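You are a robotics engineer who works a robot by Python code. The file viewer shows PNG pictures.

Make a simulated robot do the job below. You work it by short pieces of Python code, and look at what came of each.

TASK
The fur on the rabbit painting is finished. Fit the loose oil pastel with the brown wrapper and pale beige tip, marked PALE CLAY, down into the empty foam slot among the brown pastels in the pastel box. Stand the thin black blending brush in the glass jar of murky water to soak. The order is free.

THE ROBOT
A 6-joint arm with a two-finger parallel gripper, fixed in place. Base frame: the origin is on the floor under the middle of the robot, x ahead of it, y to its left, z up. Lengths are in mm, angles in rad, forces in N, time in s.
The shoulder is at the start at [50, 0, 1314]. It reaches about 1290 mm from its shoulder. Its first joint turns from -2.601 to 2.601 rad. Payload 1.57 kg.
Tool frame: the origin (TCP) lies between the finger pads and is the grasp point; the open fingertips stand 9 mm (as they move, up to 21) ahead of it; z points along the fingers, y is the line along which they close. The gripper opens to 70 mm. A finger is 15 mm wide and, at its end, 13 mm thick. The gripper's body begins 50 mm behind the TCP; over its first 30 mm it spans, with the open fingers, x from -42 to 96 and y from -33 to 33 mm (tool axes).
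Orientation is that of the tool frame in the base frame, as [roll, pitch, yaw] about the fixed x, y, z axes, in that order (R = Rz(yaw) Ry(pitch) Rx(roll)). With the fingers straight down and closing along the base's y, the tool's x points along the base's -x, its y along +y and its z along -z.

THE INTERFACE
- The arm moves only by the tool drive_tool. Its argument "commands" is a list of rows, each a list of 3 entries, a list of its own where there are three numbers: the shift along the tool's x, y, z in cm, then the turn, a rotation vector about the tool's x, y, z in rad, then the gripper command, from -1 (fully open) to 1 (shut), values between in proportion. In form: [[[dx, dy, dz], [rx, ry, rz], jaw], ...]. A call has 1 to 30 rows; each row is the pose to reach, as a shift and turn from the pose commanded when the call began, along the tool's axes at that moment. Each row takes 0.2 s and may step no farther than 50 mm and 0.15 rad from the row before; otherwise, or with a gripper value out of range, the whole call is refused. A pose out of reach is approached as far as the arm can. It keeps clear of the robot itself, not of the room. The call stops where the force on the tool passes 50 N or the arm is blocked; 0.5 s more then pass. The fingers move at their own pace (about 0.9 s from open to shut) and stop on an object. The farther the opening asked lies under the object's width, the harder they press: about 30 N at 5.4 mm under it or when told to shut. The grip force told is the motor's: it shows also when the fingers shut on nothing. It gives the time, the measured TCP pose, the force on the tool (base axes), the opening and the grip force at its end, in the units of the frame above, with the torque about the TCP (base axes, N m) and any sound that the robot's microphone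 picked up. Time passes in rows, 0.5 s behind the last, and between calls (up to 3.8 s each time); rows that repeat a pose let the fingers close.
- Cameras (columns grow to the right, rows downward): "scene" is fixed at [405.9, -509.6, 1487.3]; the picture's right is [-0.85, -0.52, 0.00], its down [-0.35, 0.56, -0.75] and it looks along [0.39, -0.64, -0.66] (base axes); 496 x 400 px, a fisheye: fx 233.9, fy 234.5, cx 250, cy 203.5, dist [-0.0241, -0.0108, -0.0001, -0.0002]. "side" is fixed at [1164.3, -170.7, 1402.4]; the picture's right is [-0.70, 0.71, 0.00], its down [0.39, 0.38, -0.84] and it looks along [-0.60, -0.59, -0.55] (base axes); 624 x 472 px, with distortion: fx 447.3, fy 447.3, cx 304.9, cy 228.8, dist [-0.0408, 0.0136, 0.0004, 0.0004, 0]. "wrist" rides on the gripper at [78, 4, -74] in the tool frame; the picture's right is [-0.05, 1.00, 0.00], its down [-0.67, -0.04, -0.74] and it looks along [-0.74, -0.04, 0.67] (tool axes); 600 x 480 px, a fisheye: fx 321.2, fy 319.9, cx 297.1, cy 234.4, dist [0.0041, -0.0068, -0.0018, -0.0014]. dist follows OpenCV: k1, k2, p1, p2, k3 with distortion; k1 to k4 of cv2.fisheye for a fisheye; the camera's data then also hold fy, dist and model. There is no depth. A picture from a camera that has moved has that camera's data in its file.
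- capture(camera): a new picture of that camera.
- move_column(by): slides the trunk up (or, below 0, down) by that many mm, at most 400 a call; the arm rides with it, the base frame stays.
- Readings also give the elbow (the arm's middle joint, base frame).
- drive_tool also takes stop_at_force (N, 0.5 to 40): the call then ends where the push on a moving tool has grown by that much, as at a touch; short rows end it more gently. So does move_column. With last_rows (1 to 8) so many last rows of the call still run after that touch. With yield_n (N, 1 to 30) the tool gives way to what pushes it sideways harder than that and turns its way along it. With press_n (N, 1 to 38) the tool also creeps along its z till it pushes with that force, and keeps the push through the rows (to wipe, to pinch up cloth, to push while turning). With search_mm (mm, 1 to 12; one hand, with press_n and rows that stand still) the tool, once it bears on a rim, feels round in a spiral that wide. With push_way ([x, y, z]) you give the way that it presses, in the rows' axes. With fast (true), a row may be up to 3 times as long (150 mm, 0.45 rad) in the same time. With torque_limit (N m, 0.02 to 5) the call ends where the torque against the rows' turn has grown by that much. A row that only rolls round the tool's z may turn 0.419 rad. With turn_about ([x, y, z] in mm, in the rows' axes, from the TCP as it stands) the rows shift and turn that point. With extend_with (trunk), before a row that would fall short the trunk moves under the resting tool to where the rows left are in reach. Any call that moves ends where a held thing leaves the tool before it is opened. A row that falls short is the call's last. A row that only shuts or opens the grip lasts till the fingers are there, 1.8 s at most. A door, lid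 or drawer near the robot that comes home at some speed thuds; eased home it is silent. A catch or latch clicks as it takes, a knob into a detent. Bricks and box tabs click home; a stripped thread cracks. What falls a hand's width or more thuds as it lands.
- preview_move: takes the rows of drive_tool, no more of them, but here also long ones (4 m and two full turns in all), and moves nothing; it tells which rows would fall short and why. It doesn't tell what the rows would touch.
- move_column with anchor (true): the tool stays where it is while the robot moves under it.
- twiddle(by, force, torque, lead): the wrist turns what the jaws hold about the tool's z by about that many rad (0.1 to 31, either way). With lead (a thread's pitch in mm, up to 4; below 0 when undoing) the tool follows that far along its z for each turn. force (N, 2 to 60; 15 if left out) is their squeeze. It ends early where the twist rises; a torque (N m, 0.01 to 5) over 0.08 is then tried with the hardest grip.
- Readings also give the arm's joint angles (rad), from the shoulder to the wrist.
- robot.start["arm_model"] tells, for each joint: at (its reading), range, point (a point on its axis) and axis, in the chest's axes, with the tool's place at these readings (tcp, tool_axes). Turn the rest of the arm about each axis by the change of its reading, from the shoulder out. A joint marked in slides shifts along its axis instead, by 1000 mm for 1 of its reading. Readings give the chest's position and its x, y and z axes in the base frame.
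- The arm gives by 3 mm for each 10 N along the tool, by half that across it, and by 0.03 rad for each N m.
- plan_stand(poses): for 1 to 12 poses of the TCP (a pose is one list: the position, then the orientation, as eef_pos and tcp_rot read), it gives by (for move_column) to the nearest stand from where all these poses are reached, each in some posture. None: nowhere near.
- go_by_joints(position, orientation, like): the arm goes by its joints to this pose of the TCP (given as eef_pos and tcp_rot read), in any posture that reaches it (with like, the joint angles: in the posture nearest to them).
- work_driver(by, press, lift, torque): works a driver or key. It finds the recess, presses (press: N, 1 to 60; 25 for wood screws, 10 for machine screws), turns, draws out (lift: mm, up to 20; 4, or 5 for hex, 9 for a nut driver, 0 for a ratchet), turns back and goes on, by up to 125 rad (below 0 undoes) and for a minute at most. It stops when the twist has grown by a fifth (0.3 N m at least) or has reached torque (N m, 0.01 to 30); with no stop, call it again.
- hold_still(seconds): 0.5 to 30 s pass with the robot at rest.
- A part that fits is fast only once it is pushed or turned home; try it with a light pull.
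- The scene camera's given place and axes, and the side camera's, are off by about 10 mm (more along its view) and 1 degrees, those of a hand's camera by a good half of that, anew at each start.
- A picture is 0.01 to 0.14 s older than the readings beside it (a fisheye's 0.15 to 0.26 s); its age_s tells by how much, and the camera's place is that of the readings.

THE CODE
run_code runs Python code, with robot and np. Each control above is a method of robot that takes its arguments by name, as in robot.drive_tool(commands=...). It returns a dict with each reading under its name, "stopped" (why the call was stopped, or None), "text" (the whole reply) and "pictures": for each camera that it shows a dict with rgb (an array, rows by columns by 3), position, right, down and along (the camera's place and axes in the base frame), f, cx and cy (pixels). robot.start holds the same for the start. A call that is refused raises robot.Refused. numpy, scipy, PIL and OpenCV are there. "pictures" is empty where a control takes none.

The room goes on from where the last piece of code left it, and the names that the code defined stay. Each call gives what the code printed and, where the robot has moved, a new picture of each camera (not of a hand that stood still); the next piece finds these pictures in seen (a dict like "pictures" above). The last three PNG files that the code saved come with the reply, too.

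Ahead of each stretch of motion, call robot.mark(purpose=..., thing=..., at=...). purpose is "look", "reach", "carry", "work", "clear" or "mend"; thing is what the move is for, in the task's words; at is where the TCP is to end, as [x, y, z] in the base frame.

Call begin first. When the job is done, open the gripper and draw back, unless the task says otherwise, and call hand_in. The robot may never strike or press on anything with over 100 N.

Request:
begin()

```text
The code runs in /workdir/runs/start0.
t: 0.0
eef_pos: [671.7, -394.9, 1127.3]
tcp_rot: [3.141, 0.0, 3.141]
contact_force: [0.4, 0.9, 0.5]
torque: [0.01, -0.03, -0.01]
width: 69.6
grip_force: 0.1
joint angles: [0.564, 0.0, 0.127, 0.129, 0.0, -1.571, -0.564]
elbow: [587.6, -341.8, 1312.2]
trunk travel left (down, up): [-809.0, 161.0]
chest position: [1.4, -1.1, 1314.3]
chest axes: [[1.0, 0.0, -0.0001], [0.0, 1.0, 0.0], [0.0001, 0.0, 1.0]]
at 0 s; pictures: scene, wrist, side
```

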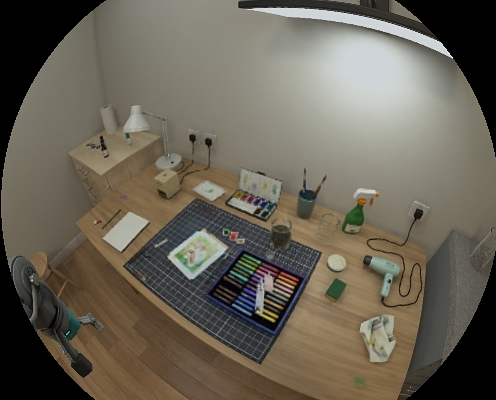

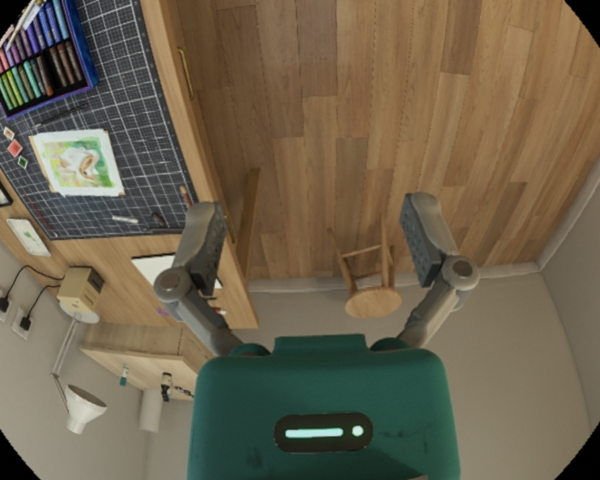

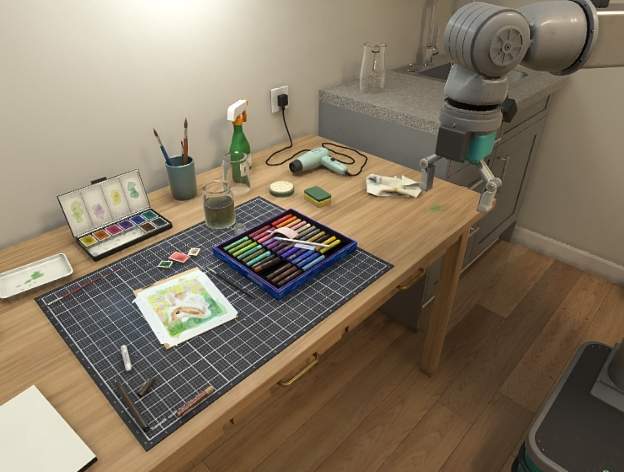

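```python
from PIL import Image
import cv2
st=robot.start
print({k:v for k,v in st.items() if k not in('pictures','text')})
for k,p in st['pictures'].items():
    print(k,{a:b for a,b in p.items() if a!='rgb'})
def crop(p,box,s,name):
    im=Image.fromarray(np.asarray(p['rgb']).astype('uint8')).crop(box)
    im=im.resize((im.width*s,im.height*s),Image.BICUBIC); im.save(name)
P=st['pictures']
crop(P['side'],(20,240,280,460),4,'a.png')
crop(P['side'],(180,140,400,320),5,'b.png')
crop(P['scene'],(110,170,350,370),4,'c.png')
```

```text
{'stopped': None, 't': 0.0, 'eef_pos': [671.7, -394.9, 1127.3], 'tcp_rot': [3.141, 0.0, 3.141], 'contact_force': [0.4, 0.9, 0.5], 'torque': [0.01, -0.03, -0.01], 'width': 69.6, 'grip_force': 0.1, 'joint angles': [0.564, 0.0, 0.127, 0.129, 0.0, -1.571, -0.564], 'elbow': [587.6, -341.8, 1312.2], 'trunk travel left (down, up)': [-809.0, 161.0], 'chest position': [1.4, -1.1, 1314.3], 'chest axes': [[1.0, 0.0, -0.0001], [0.0, 1.0, 0.0], [0.0001, 0.0, 1.0]], 'arm_model': {'at': [0.56461, 0.0, 0.12689, 0.12933, 0.0, -1.57062, -0.56461], 'range': [[-2.56563, 2.56563], [0.0, 0.0], [0.0, 0.31416], [0.0, 0.31416], [-2.86234, 2.86234], [-2.00713, 2.00713], [-3.00197, 3.00197]], 'point': [[49.9, 0.0, -109.8], [49.9, 0.0, 0.2], [461.2, -260.5, 0.2], [587.2, -340.3, 0.2], [587.2, -340.3, 0.2], [671.7, -393.8, 0.2], [671.7, -393.9, -64.8]], 'axis': [[0.0001, 0.0, -1.0], [0.0, 0.0, 0.0], [0.8448, -0.5351, 0.0001], [0.8448, -0.5351, 0.0001], [0.8448, -0.5351, 0.0001], [-0.5351, -0.8448, 0.0], [0.0002, -0.0001, -1.0]], 'slides': [False, False, True, True, False, False, False], 'tcp': [671.8, -393.9, -185.9], 'tool_axes': [[-1.0, 0.0, -0.0002], [0.0, 1.0, -0.0001], [0.0002, -0.0001, -1.0]]}}
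scene {'position': array([ 405.9, -509.6, 1487.3]), 'right': array([-0.8519, -0.5236,  0.    ]), 'down': array([-0.3471,  0.5647, -0.7487]), 'along': array([ 0.3921, -0.6379, -0.6629]), 'f': 233.9, 'cx': 250.0, 'cy': 203.5, 'fy': 234.5, 'dist': array([-0.0241, -0.0108, -0.0001, -0.0002]), 'model': 'fisheye', 'age_s': 0.228}
wrist {'position': array([ 594.5, -389.5, 1200.8]), 'right': array([ 5.230e-02,  9.987e-01, -2.000e-04]), 'down': array([ 0.6662, -0.0347,  0.7449]), 'along': array([ 0.7439, -0.0391, -0.6672]), 'f': 321.2, 'cx': 297.1, 'cy': 234.4, 'fy': 319.9, 'dist': array([ 0.0041, -0.0068, -0.0018, -0.0014]), 'model': 'fisheye', 'age_s': 0.18}
side {'position': array([1164.3, -170.7, 1402.4]), 'right': array([-0.7026,  0.7116,  0.    ]), 'down': array([ 0.3896,  0.3846, -0.8368]), 'along': array([-0.5955, -0.5879, -0.5475]), 'f': 447.3, 'cx': 304.9, 'cy': 228.8, 'fy': 447.3, 'dist': array([-0.0408,  0.0136,  0.0004,  0.0004,  0.    ]), 'model': 'radial', 'age_s': 0.073}
at 0 s; pictures: a.png, b.png, c.png
```

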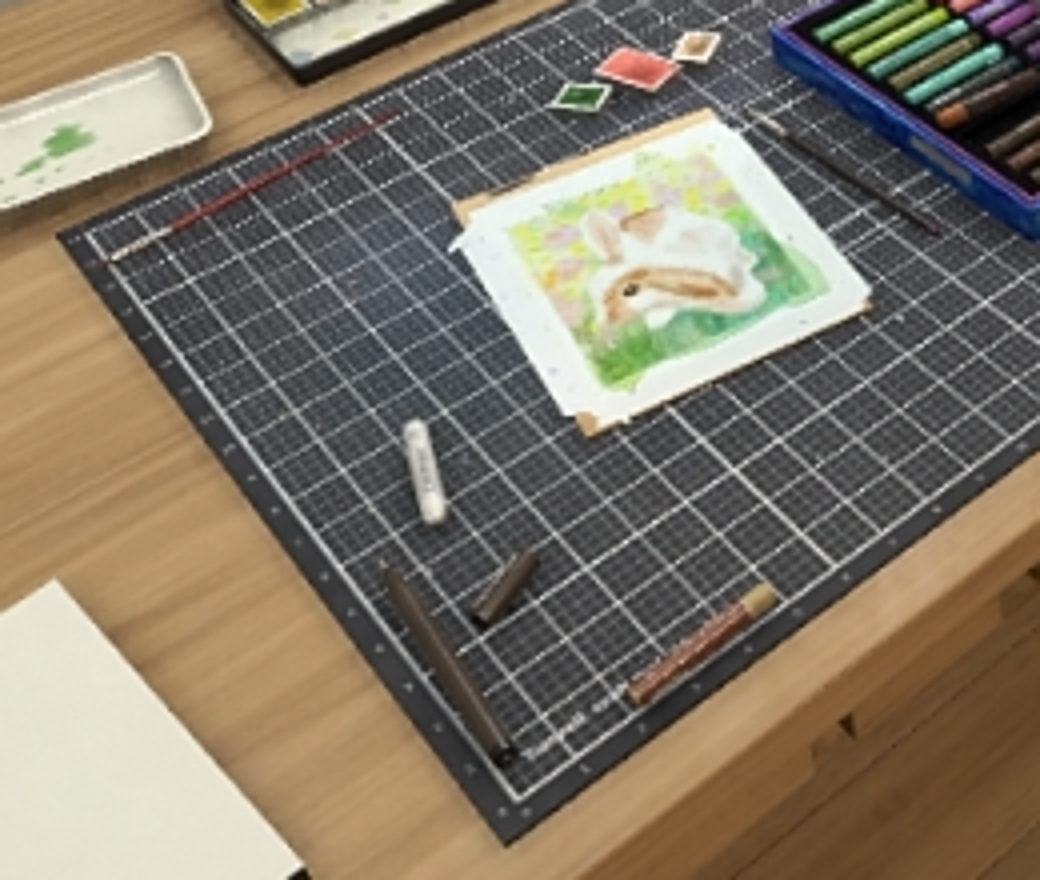

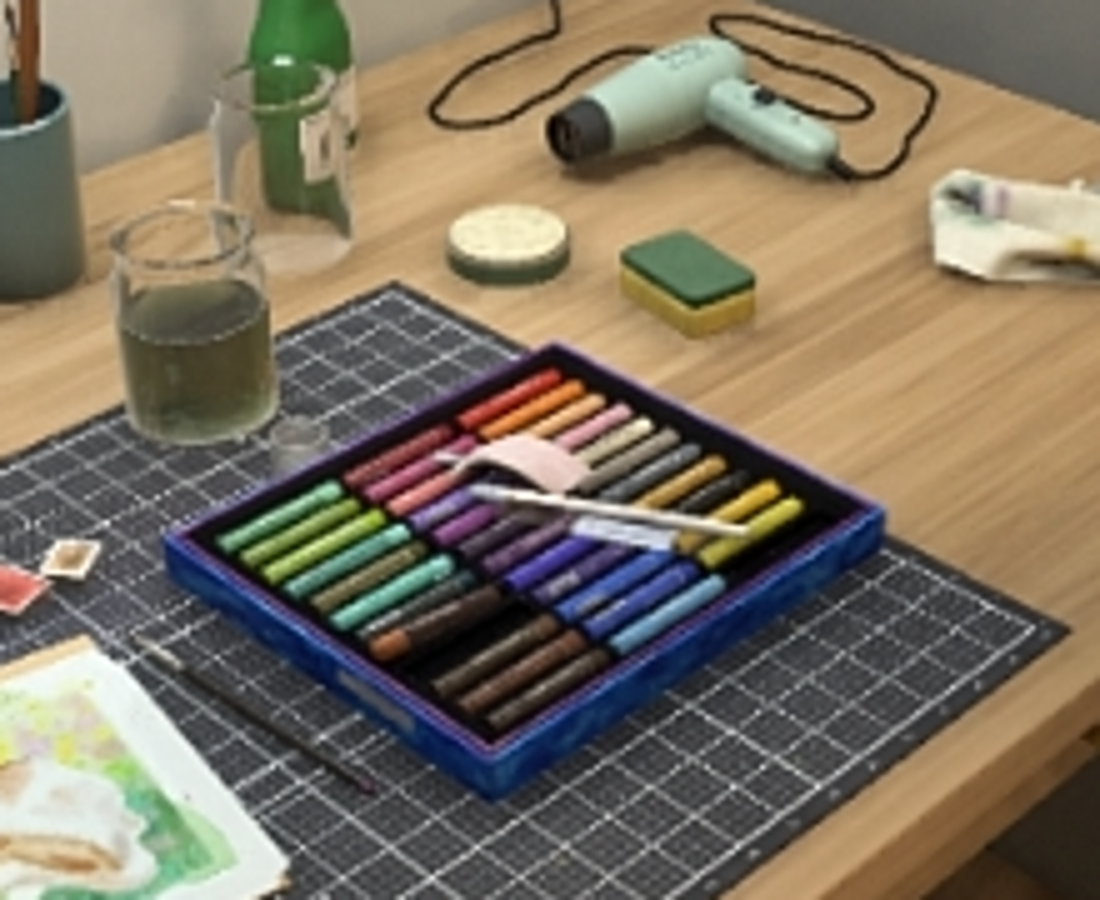

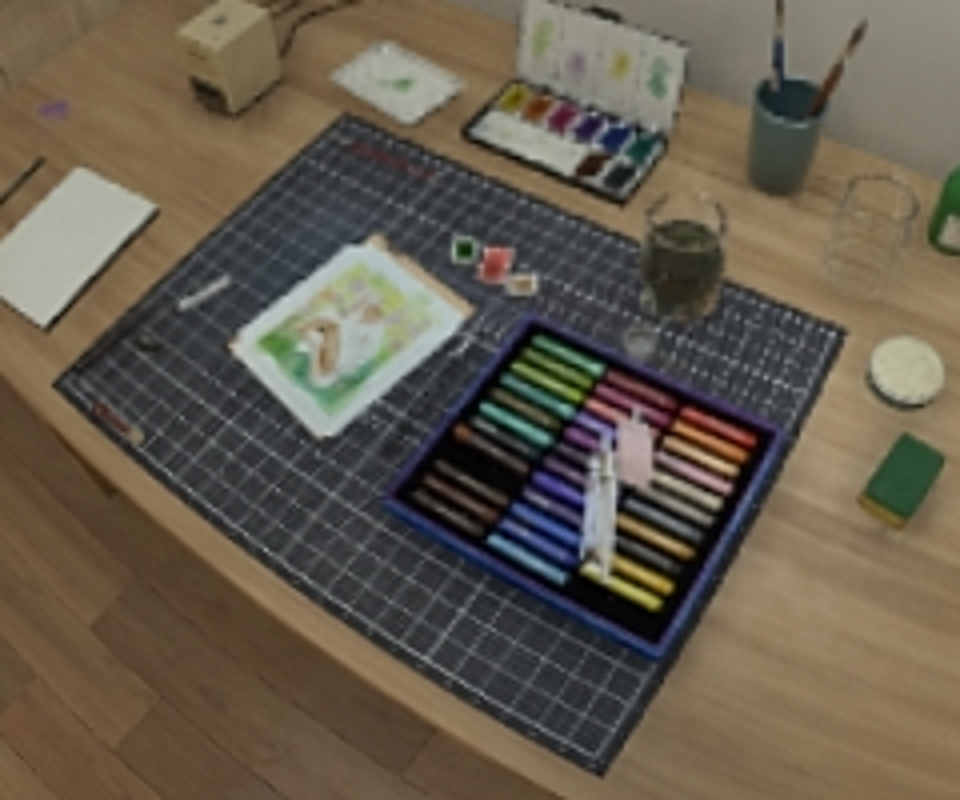

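```python
from scipy.spatial.transform import Rotation as Ro
from scipy.optimize import least_squares
def Kof(p): return np.array([[p['f'],0,p['cx']],[0,p.get('fy',p['f']),p['cy']],[0,0,1.]])
def Rof(p):
    M=np.array([p['right'],p['down'],p['along']],float).T
    u,s,vt=np.linalg.svd(M); return u@vt
def ray(p,uv):
    a=np.array(uv,float).reshape(1,1,2)
    if p['model']=='fisheye': n=cv2.fisheye.undistortPoints(a,Kof(p),np.array(p['dist'],float))
    else: n=cv2.undistortPoints(a,Kof(p),np.array(p['dist'],float))
    d=Rof(p)@np.array([*n.ravel(),1]); return np.array(p['position'],float),d/np.linalg.norm(d)
def proj(p,X):
    X=np.atleast_2d(np.array(X,float)); c=(X-np.array(p['position']))@Rof(p)
    if p['model']=='fisheye': u,_=cv2.fisheye.projectPoints(c.reshape(-1,1,3),np.zeros(3),np.zeros(3),Kof(p),np.array(p['dist'],float))
    else: u,_=cv2.projectPoints(c.reshape(-1,1,3),np.zeros(3),np.zeros(3),Kof(p),np.array(p['dist'],float))
    return u.reshape(-1,2)
def tri(*obs):
    A=np.zeros((3,3));b=np.zeros(3);rs=[ray(p,uv) for p,uv in obs]
    for o,d in rs:
        M=np.eye(3)-np.outer(d,d);A+=M;b+=M@o
    X=np.linalg.solve(A,b)
    return X,[round(float(np.linalg.norm(np.cross(X-o,d))),1) for o,d in rs]
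def onz(p,uv,z):
    o,d=ray(p,uv); return o+d*(z-o[2])/d[2]
np.set_printoptions(precision=2,suppress=True)
A=lambda x,y:(20+x/4-.5,240+y/4-.5)
B=lambda x,y:(180+x/5-.5,140+y/5-.5)
C=lambda x,y:(110+x/4-.5,170+y/4-.5)
S,Sc,W=P['side'],P['scene'],P['wrist']
for n,a,c in [('mat near L',A(508,845),C(53,385)),('mat far L',A(56,235),C(345,113)),('mat far R',B(395,281),C(848,331)),('mat near R',B(1072,629),C(603,776)),
 ('box1',B(165,535),C(531,315)),('box2',B(555,342),C(785,428)),('box3',B(885,508),C(660,652)),('box4',B(492,760),C(384,497)),('pastel tip',A(765,595),C(138,437)),('red pan',A(637,68),C(496,263)),('jar rim',B(182,232),C(685,212))]:
    print(n,*tri((S,a),(Sc,c)))
crop(W,(0,0,240,260),4,'a.png')
print(robot.preview_move(commands=[[[0,0,20],[0,0,0],-1]])['text'])
```

```text
mat near L [1069.13 -611.54  759.57] [8.3, 8.3]
mat far L [ 1071.08 -1090.25   766.05] [9.0, 9.0]
mat far R [  438.43 -1091.92   766.42] [10.8, 10.8]
mat near R [ 435.07 -611.78  762.27] [10.0, 10.0]
box1 [ 705.63 -941.34  790.65] [8.3, 8.3]
box2 [ 449.19 -944.77  789.61] [11.4, 11.4]
box3 [ 448.03 -715.37  788.25] [10.3, 10.3]
box4 [ 704.54 -715.    788.11] [9.5, 9.5]
pastel tip [ 937.88 -628.23  771.07] [9.0, 9.0]
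red pan [ 775.21 -984.38  777.  ] [10.0, 10.0]
jar rim [  609.11 -1048.25   880.82] [11.9, 11.9]
would fall short: row 1 (row 1: the arm can't take that pose from this posture; short by 200.0 mm and 0.0 rad; the last pose is in reach with the trunk moved by -200.0 mm; with extend_with the robot looks for a place from which the rows are in reach)
at 0 s; pictures: scene, wrist, side, a.png
```

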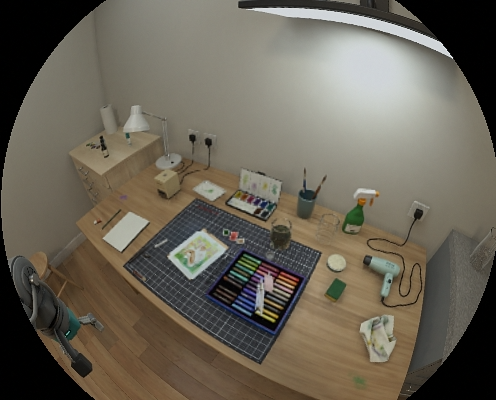

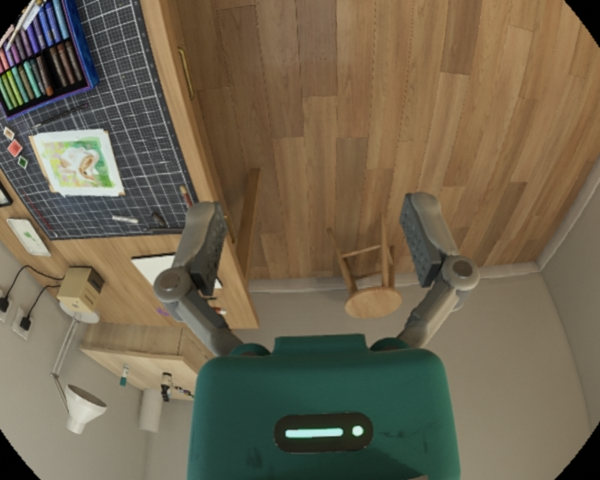

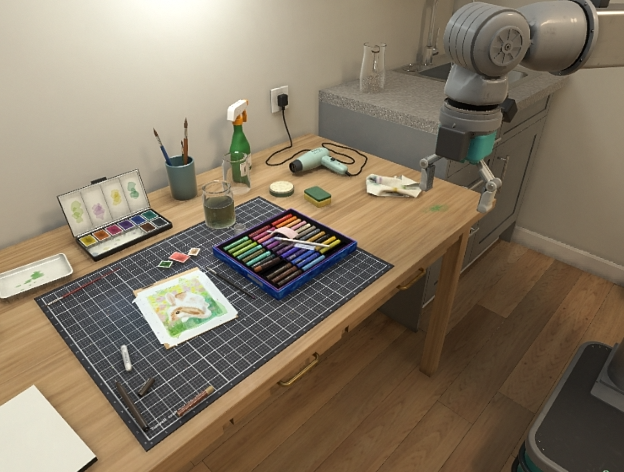

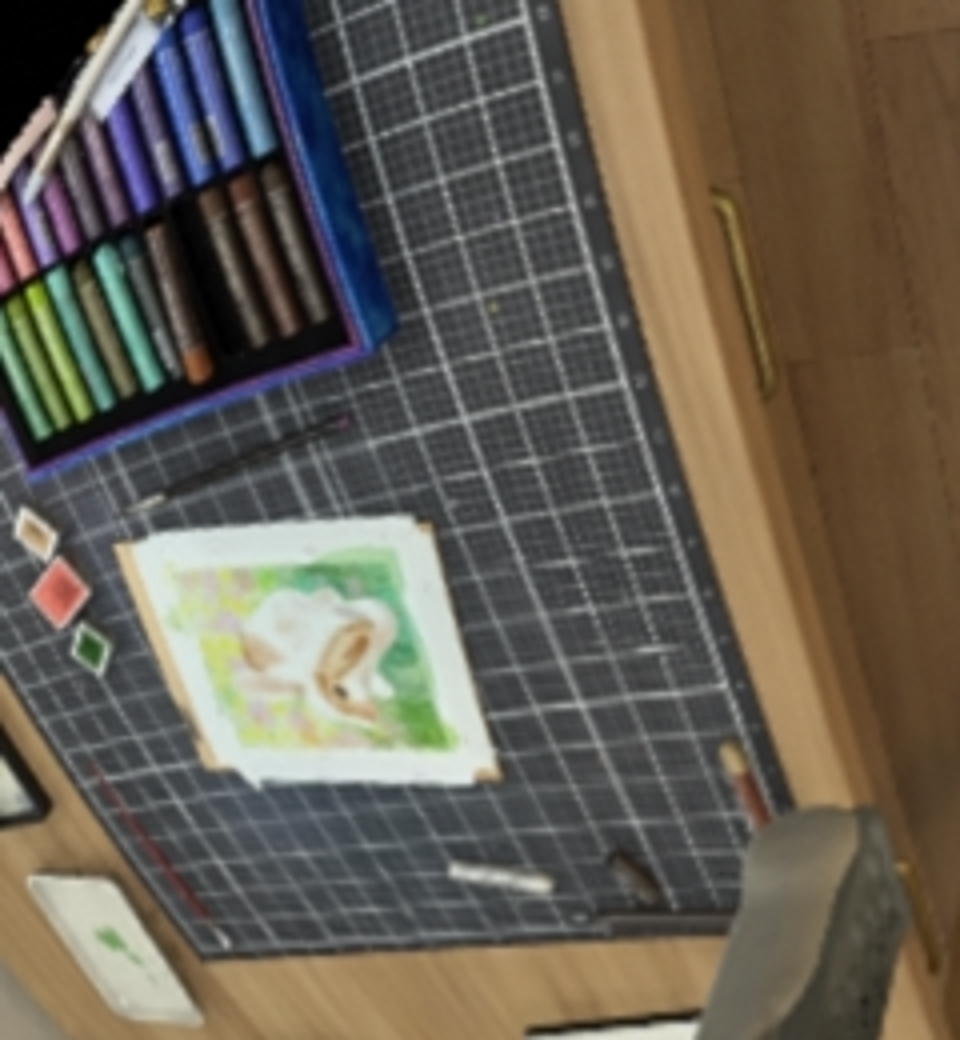

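```python
D=lambda x,y:(x/4-.5,y/4-.5)
for d in (1,3,6):
    print(robot.preview_move(commands=[[[0,0,d],[0,0,0],-1]])['text'])
crop(S,(400,90,540,230),7,'a.png')
crop(Sc,(0,250,130,390),7,'b.png')
crop(W,(140,170,500,380),3,'c.png')
```

```text
would fall short: row 1 (row 1: the arm can't take that pose from this posture; short by 10.0 mm and 0.0 rad; no clear posture reaches the last pose from here; with extend_with the robot looks for a place from which the rows are in reach)
would fall short: row 1 (row 1: the arm can't take that pose from this posture; short by 30.0 mm and 0.0 rad; no clear posture reaches the last pose from here; with extend_with the robot looks for a place from which the rows are in reach)
would fall short: row 1 (row 1: the arm can't take that pose from this posture; short by 60.0 mm and 0.0 rad; no clear posture reaches the last pose from here; with extend_with the robot looks for a place from which the rows are in reach)
at 0 s; pictures: scene, wrist, side, a.png, b.png, c.png
```

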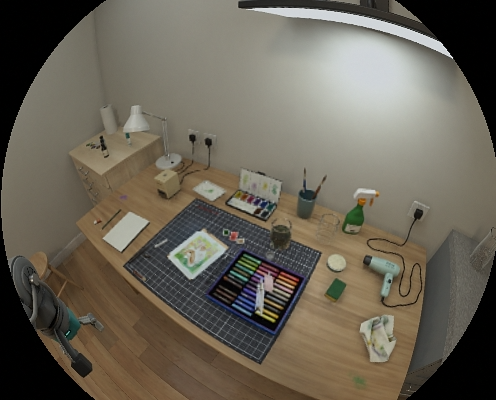

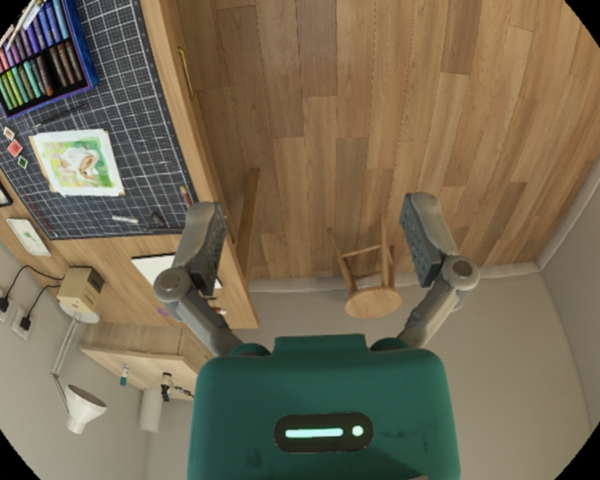

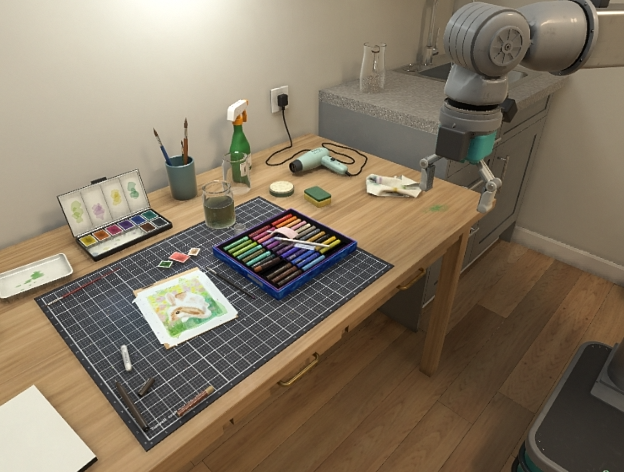

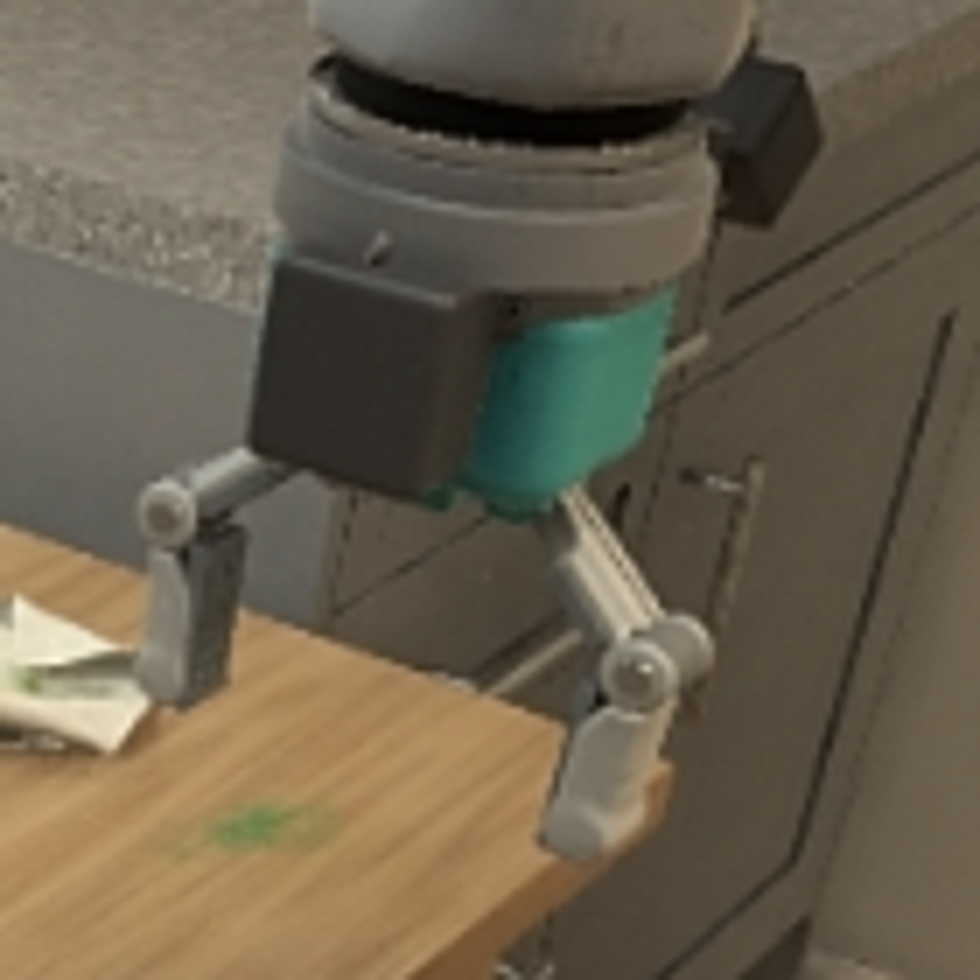

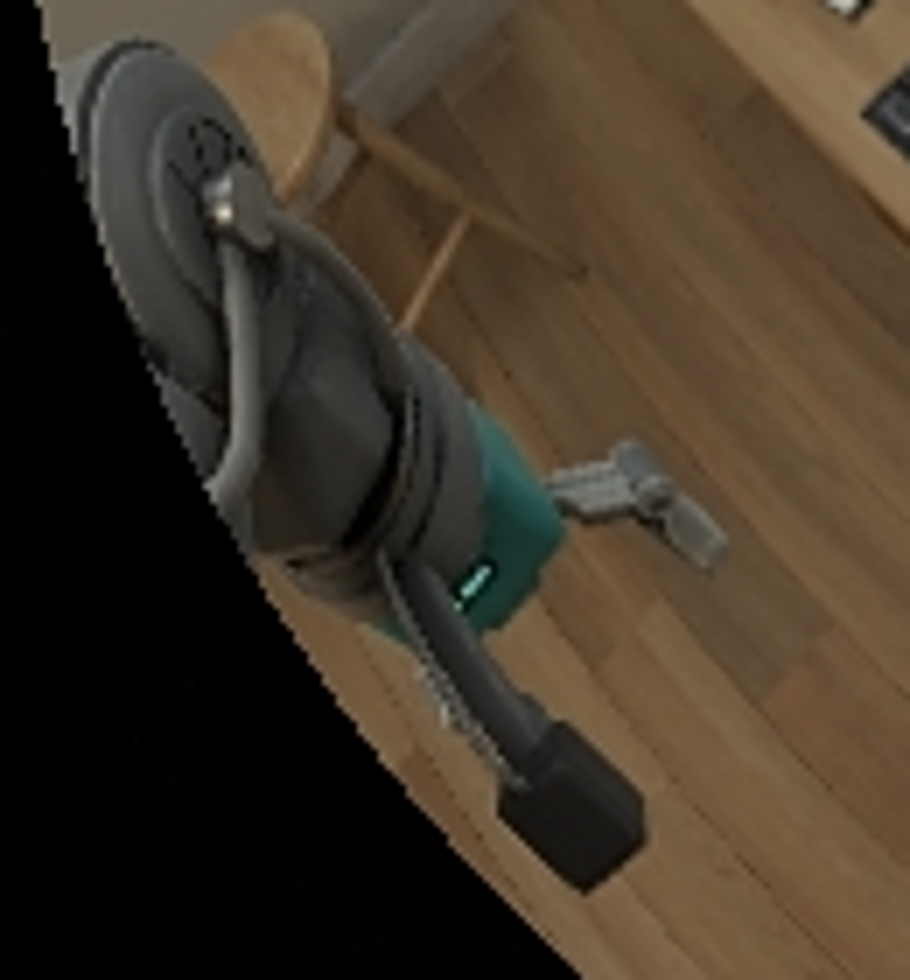

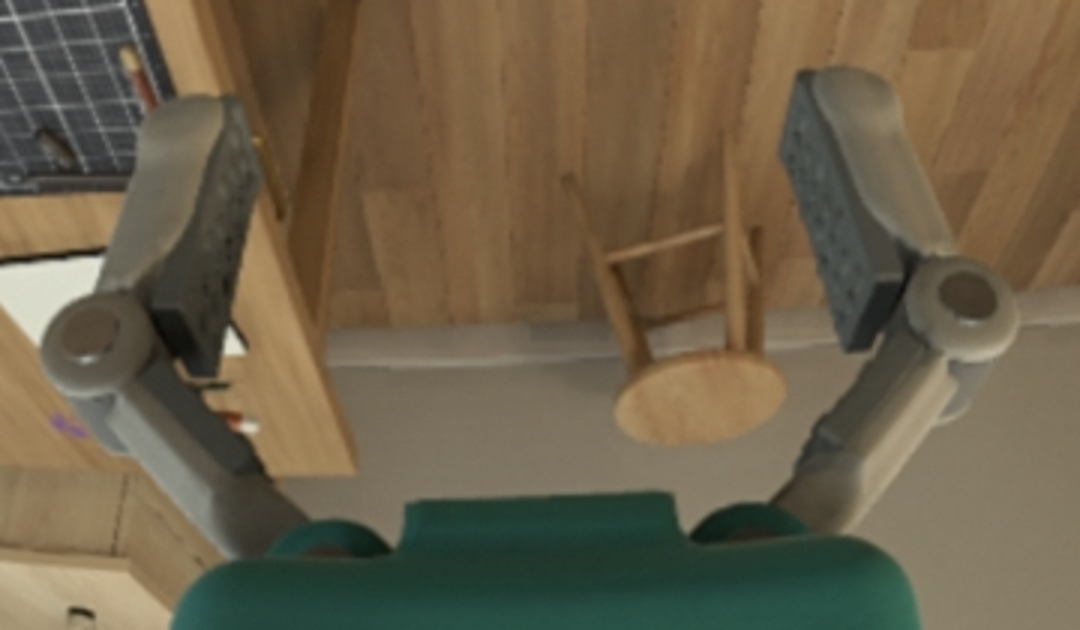

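```python
def Tof(r): return np.array(r['eef_pos'],float),Ro.from_euler('xyz',r['tcp_rot']).as_matrix()
p0,R0=Tof(st)
tips=np.array([[7.5,-34.8,9],[-7.5,-34.8,9],[7.5,34.8,9],[-7.5,34.8,9]])
tw=p0+tips@R0.T
print((proj(W,tw)+.5-[140,170])*3); print((proj(S,tw)+.5-[400,90])*7); print((proj(Sc,tw)+.5-[0,250])*7)
camt=R0.T@(W['position']-p0); camR=R0.T@Rof(W); print(camt,camR)
def adj(p,v):
    q=dict(p); R=Rof(p); q['position']=np.array(p['position'])+R@v[:3]
    R=R@Ro.from_rotvec(v[3:]).as_matrix(); q['right'],q['down'],q['along']=R.T; return q
E=lambda x,y:(140+x/3-.5,170+y/3-.5)
F=lambda x,y:(400+x/7-.5,90+y/7-.5)
G=lambda x,y:(x/7-.5,250+y/7-.5)
views={'S':(S,0),'C':(Sc,1),'W0':(W,2)}
pts={'mNL':{'S':A(508,845),'C':C(53,385)},'mFL':{'S':A(56,235),'C':C(345,113),'W0':D(203,960)},'mFR':{'S':B(395,281),'C':C(848,331)},'mNR':{'S':B(1072,629),'C':C(603,776)},
'b1':{'S':B(165,535),'C':C(531,315),'W0':D(31,479)},'b2':{'S':B(555,342),'C':C(785,428)},'b3':{'S':B(885,508),'C':C(660,652)},'b4':{'S':B(492,760),'C':C(384,497),'W0':D(370,353)},
'red':{'S':A(637,68),'C':C(496,263),'W0':D(59,594)},'grn':{'S':A(581,96),'C':C(464,250),'W0':D(91,647)},'tan':{'S':A(697,46),'C':C(521,285),'W0':D(36,533)},
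'pc1':{'S':A(590,437),'C':C(229,349),'W0':D(502,779)},'pc2':{'S':A(873,306),'C':C(324,439),'W0':D(431,521)},'pc3':{'S':A(710,108),'C':C(476,311),'W0':D(113,545)},'pc4':{'S':A(452,204),'C':C(381,235),'W0':D(203,768)},
'white':{'S':A(424,470),'C':C(204,293),'W0':D(501,877)}}
fixed=[('W0',tw[0],E(237,97)),('W0',tw[1],E(263,178)),('W0',tw[2],E(797,72)),('W0',tw[3],E(780,153)),('S',tw[0],F(228,684)),('S',tw[1],F(185,711))]
def ba(w_f=1.5):
    names=list(pts); X0=np.array([tri(*[(views[v][0],uv) for v,uv in pts[n].items()])[0] for n in names])
    def res(x):
        cv=x[:18].reshape(3,6); X=x[20:].reshape(-1,3); r=[]
        cams={k:adj(p,cv[i]) for k,(p,i) in views.items()}
        for n,Xi in zip(names,X):
            for v,uv in pts[n].items(): r+=list((proj(cams[v],Xi)[0]-uv)/0.6)
            if n[0]=='m' or n[:2]=='pc': r.append((Xi[2]-x[18])/0.5)
            if n in('b1','b2','b3','b4'): r.append((Xi[2]-x[19])/0.7)
        for v,Xi,uv in fixed: r+=list((proj(cams[v],Xi)[0]-uv)/w_f)
        for i,s in enumerate((1,1,.55)): r+=list(cv[i]/(s*np.array([7,7,12,.012,.012,.012])))
        return np.array(r)
    o=least_squares(res,np.r_[np.zeros(18),762,789,X0.ravel()],loss='soft_l1',x_scale='jac')
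    cov=np.linalg.inv(o.jac.T@o.jac); sd=np.sqrt(np.diag(cov))
    print('rms',np.sqrt(np.mean(o.fun**2)),'zmat,zbox',o.x[18:20],sd[18:20])
    cv=o.x[:18].reshape(3,6); print(cv*[1,1,1,57.3,57.3,57.3])
    XX=dict(zip(names,o.x[20:].reshape(-1,3)))
    for (n,X),s in zip(XX.items(),sd[20:].reshape(-1,3)): print(n,X,s)
    return cv,XX,o.x[18]
cv,XX,zm=ba()
S2,C2,W2=adj(S,cv[0]),adj(Sc,cv[1]),adj(W,cv[2])
print('pastel',onz(S2,A(772,591),zm+5.5),onz(S2,A(633,695),zm+5.5),onz(W2,D(728,743),zm+5.5))
print('brush',onz(S2,A(748,111),zm+2),onz(S2,A(940,233),zm+2),onz(W2,D(128,510),zm+2),onz(W2,D(349,420),zm+2))
print('jar rim',tri((S2,B(182,232)),(C2,C(685,212))))
```

```text
[[161.57  78.68]
 [193.33 166.18]
 [762.64  54.79]
 [743.93 146.65]]
[[198.87 682.96]
 [156.86 709.04]
 [532.21 810.09]
 [492.75 840.1 ]]
[[712.74 601.48]
 [682.41 563.81]
 [568.71 757.03]
 [540.45 717.04]]
[ 77.2   5.4 -73.5] [[-0.05 -0.67 -0.74]
 [ 1.   -0.03 -0.04]
 [ 0.   -0.74  0.67]]
rms 0.4663295178498677 zmat,zbox [766.39 789.61] [6.75 6.29]
[[-3.28  2.26  5.79  0.3  -0.1  -0.04]
 [-0.55  4.4  -2.86 -0.58 -0.1   0.35]
 [-6.92 -1.42 -8.42 -0.19 -0.15  0.11]]
mNL [1066.34 -603.54  766.32] [7.72 4.41 6.77]
mFL [ 1068.22 -1081.62   766.25] [ 8.94 12.75  6.78]
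mFR [  439.1  -1085.72   766.34] [ 5.4  12.36  6.78]
mNR [ 436.46 -607.24  766.35] [4.32 4.47 6.74]
b1 [ 705.49 -936.43  789.6 ] [3.89 9.39 6.32]
b2 [ 449.59 -939.29  789.55] [4.71 9.52 6.35]
b3 [ 448.65 -710.82  789.63] [4.17 5.75 6.31]
b4 [ 704.78 -710.26  789.65] [3.09 5.47 6.27]
red [ 774.83 -978.04  775.94] [ 4.62 10.37  6.95]
grn [ 811.72 -977.64  774.95] [ 5.01 10.41  7.  ]
tan [ 737.93 -969.71  776.67] [ 4.28 10.22  6.95]
pc1 [ 940.02 -756.24  766.47] [6.   6.55 6.76]
pc2 [ 794.02 -731.37  766.38] [4.03 5.96 6.74]
pc3 [ 761.36 -926.57  766.57] [4.45 9.42 6.77]
pc4 [ 906.4  -954.48  766.43] [ 6.12 10.02  6.77]
white [1005.1  -787.23  771.22] [7.06 7.31 7.  ]
pastel [ 932.22 -623.06  771.89] [1000.41 -621.31  771.89] [ 927.68 -624.81  771.89]
brush [ 747.33 -906.21  768.39] [ 736.59 -748.09  768.39] [ 746.59 -903.46  768.39] [ 737.37 -749.84  768.39]
jar rim (array([  608.98, -1045.03,   877.61]), [2.5, 2.5])
at 0 s; pictures: none, as the robot has not moved
```

```python
jaw=lambda w:float(np.clip(1-2*w/70,-1,1))
def ease(n):
    t=np.arange(1,n+1)/n; return t*t*(3-2*t)
RD=np.diag([-1.,1,-1])
def rows_flat(dxy,R,w0,w1,n,dyaw=0.):
    d=R.T@np.array([dxy[0],dxy[1],0.])/10; rv=R.T@np.array([0,0,dyaw])
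    return [[list(map(float,d*s)),list(map(float,rv*s)),jaw(w0+(w1-w0)*s)] for s in ease(n)]
for x in (955,960,966,972):
    print(x,robot.preview_move(commands=rows_flat((x-671.7,-622+394.9),RD,70,30,1))['text'])
```

```text
955 every row is in reach
960 every row is in reach
966 every row is in reach
972 every row is in reach
at 0 s; pictures: scene, wrist, side
```

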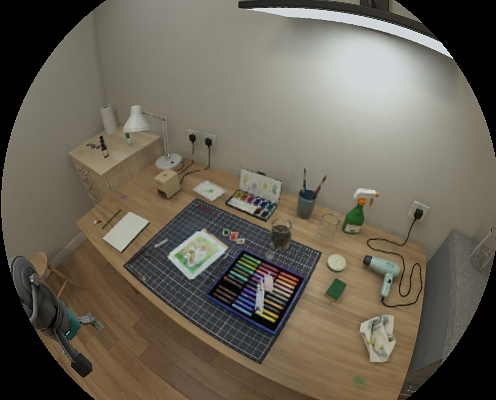

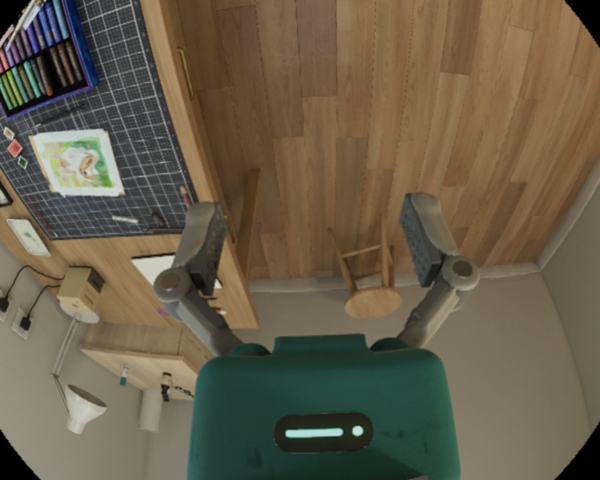

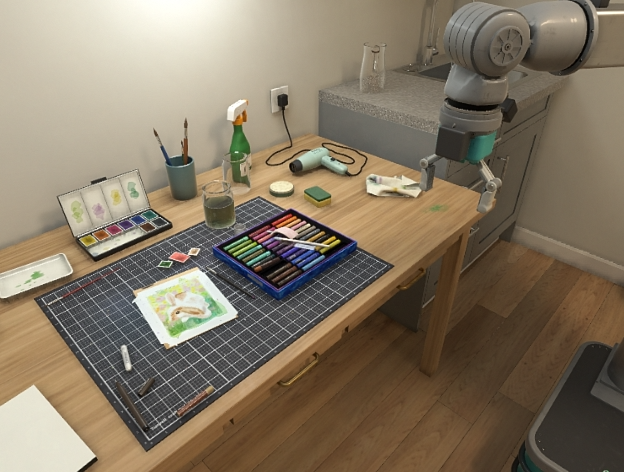

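```python
def show(r): print({k:r[k] for k in ('stopped','t','eef_pos','tcp_rot','contact_force','torque','width','grip_force','joint angles','chest position','trunk travel left (down, up)') if k in r})
def cap(c):
    r=robot.capture(camera=c); return r['pictures'][c]
robot.mark(purpose='reach',thing='PALE CLAY oil pastel',at=[962,-622,790])
r1=robot.drive_tool(commands=rows_flat((960-671.7,-622+394.9),RD,70,30,14)); show(r1)
W1=cap('wrist'); S1=cap('side')
r2=robot.move_column(by=-267); show(r2)
```

```text
{'stopped': None, 't': 3.5, 'eef_pos': [959.8, -621.3, 1127.3], 'tcp_rot': [3.139, -0.003, 3.141], 'contact_force': [0.0, -0.6, 0.5], 'torque': [0.0, 0.0, 0.04], 'width': 29.5, 'grip_force': 0.1, 'joint angles': [0.599, 0.0, 0.311, 0.312, 0.0, -1.576, -0.599], 'chest position': [1.6, -1.2, 1314.3], 'trunk travel left (down, up)': [-809.0, 161.0]}
{'stopped': None, 't': 7.0, 'eef_pos': [959.7, -619.7, 860.2], 'tcp_rot': [3.139, -0.003, 3.141], 'contact_force': [0.4, -0.2, -0.2], 'torque': [0.0, 0.02, 0.0], 'width': 29.5, 'grip_force': 0.0, 'joint angles': [0.599, 0.0, 0.311, 0.312, 0.0, -1.574, -0.599], 'chest position': [0.6, -0.3, 1047.0], 'trunk travel left (down, up)': [-542.0, 428.0]}
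at 7 s; pictures: scene, wrist, side
```

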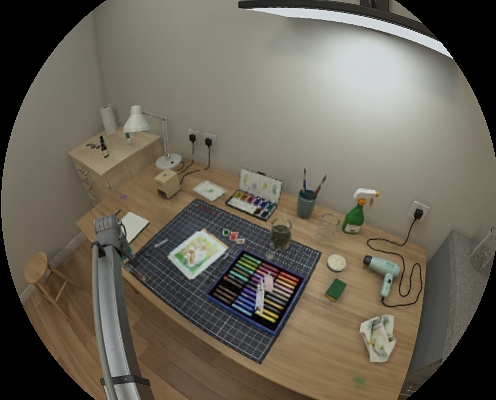

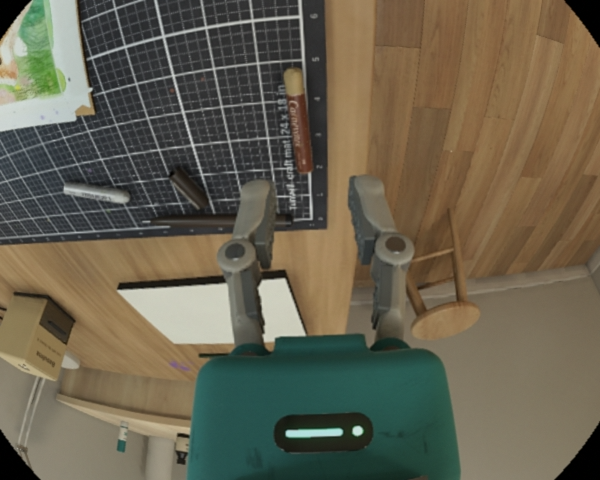

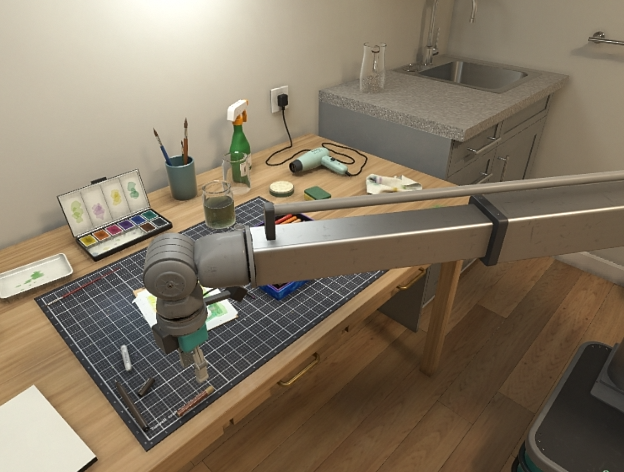

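```python
def capavg(c,n=4):
    ps=[cap(c) for i in range(n)]; p=dict(ps[-1]); p['rgb']=np.mean([np.asarray(q['rgb'],float) for q in ps],0); return p
Wb=capavg('wrist'); Sb=capavg('side')
crop(Wb,(200,40,420,260),5,'a.png')
crop(Wb,(0,60,220,280),5,'b.png')
crop(W1,(40,0,340,220),4,'c.png')
print(Wb['position'],W1['position'])
```

```text
[ 883.7 -617.6  934.1] [ 881.8 -617.2 1200.4]
at 7 s; pictures: a.png, b.png, c.png
```

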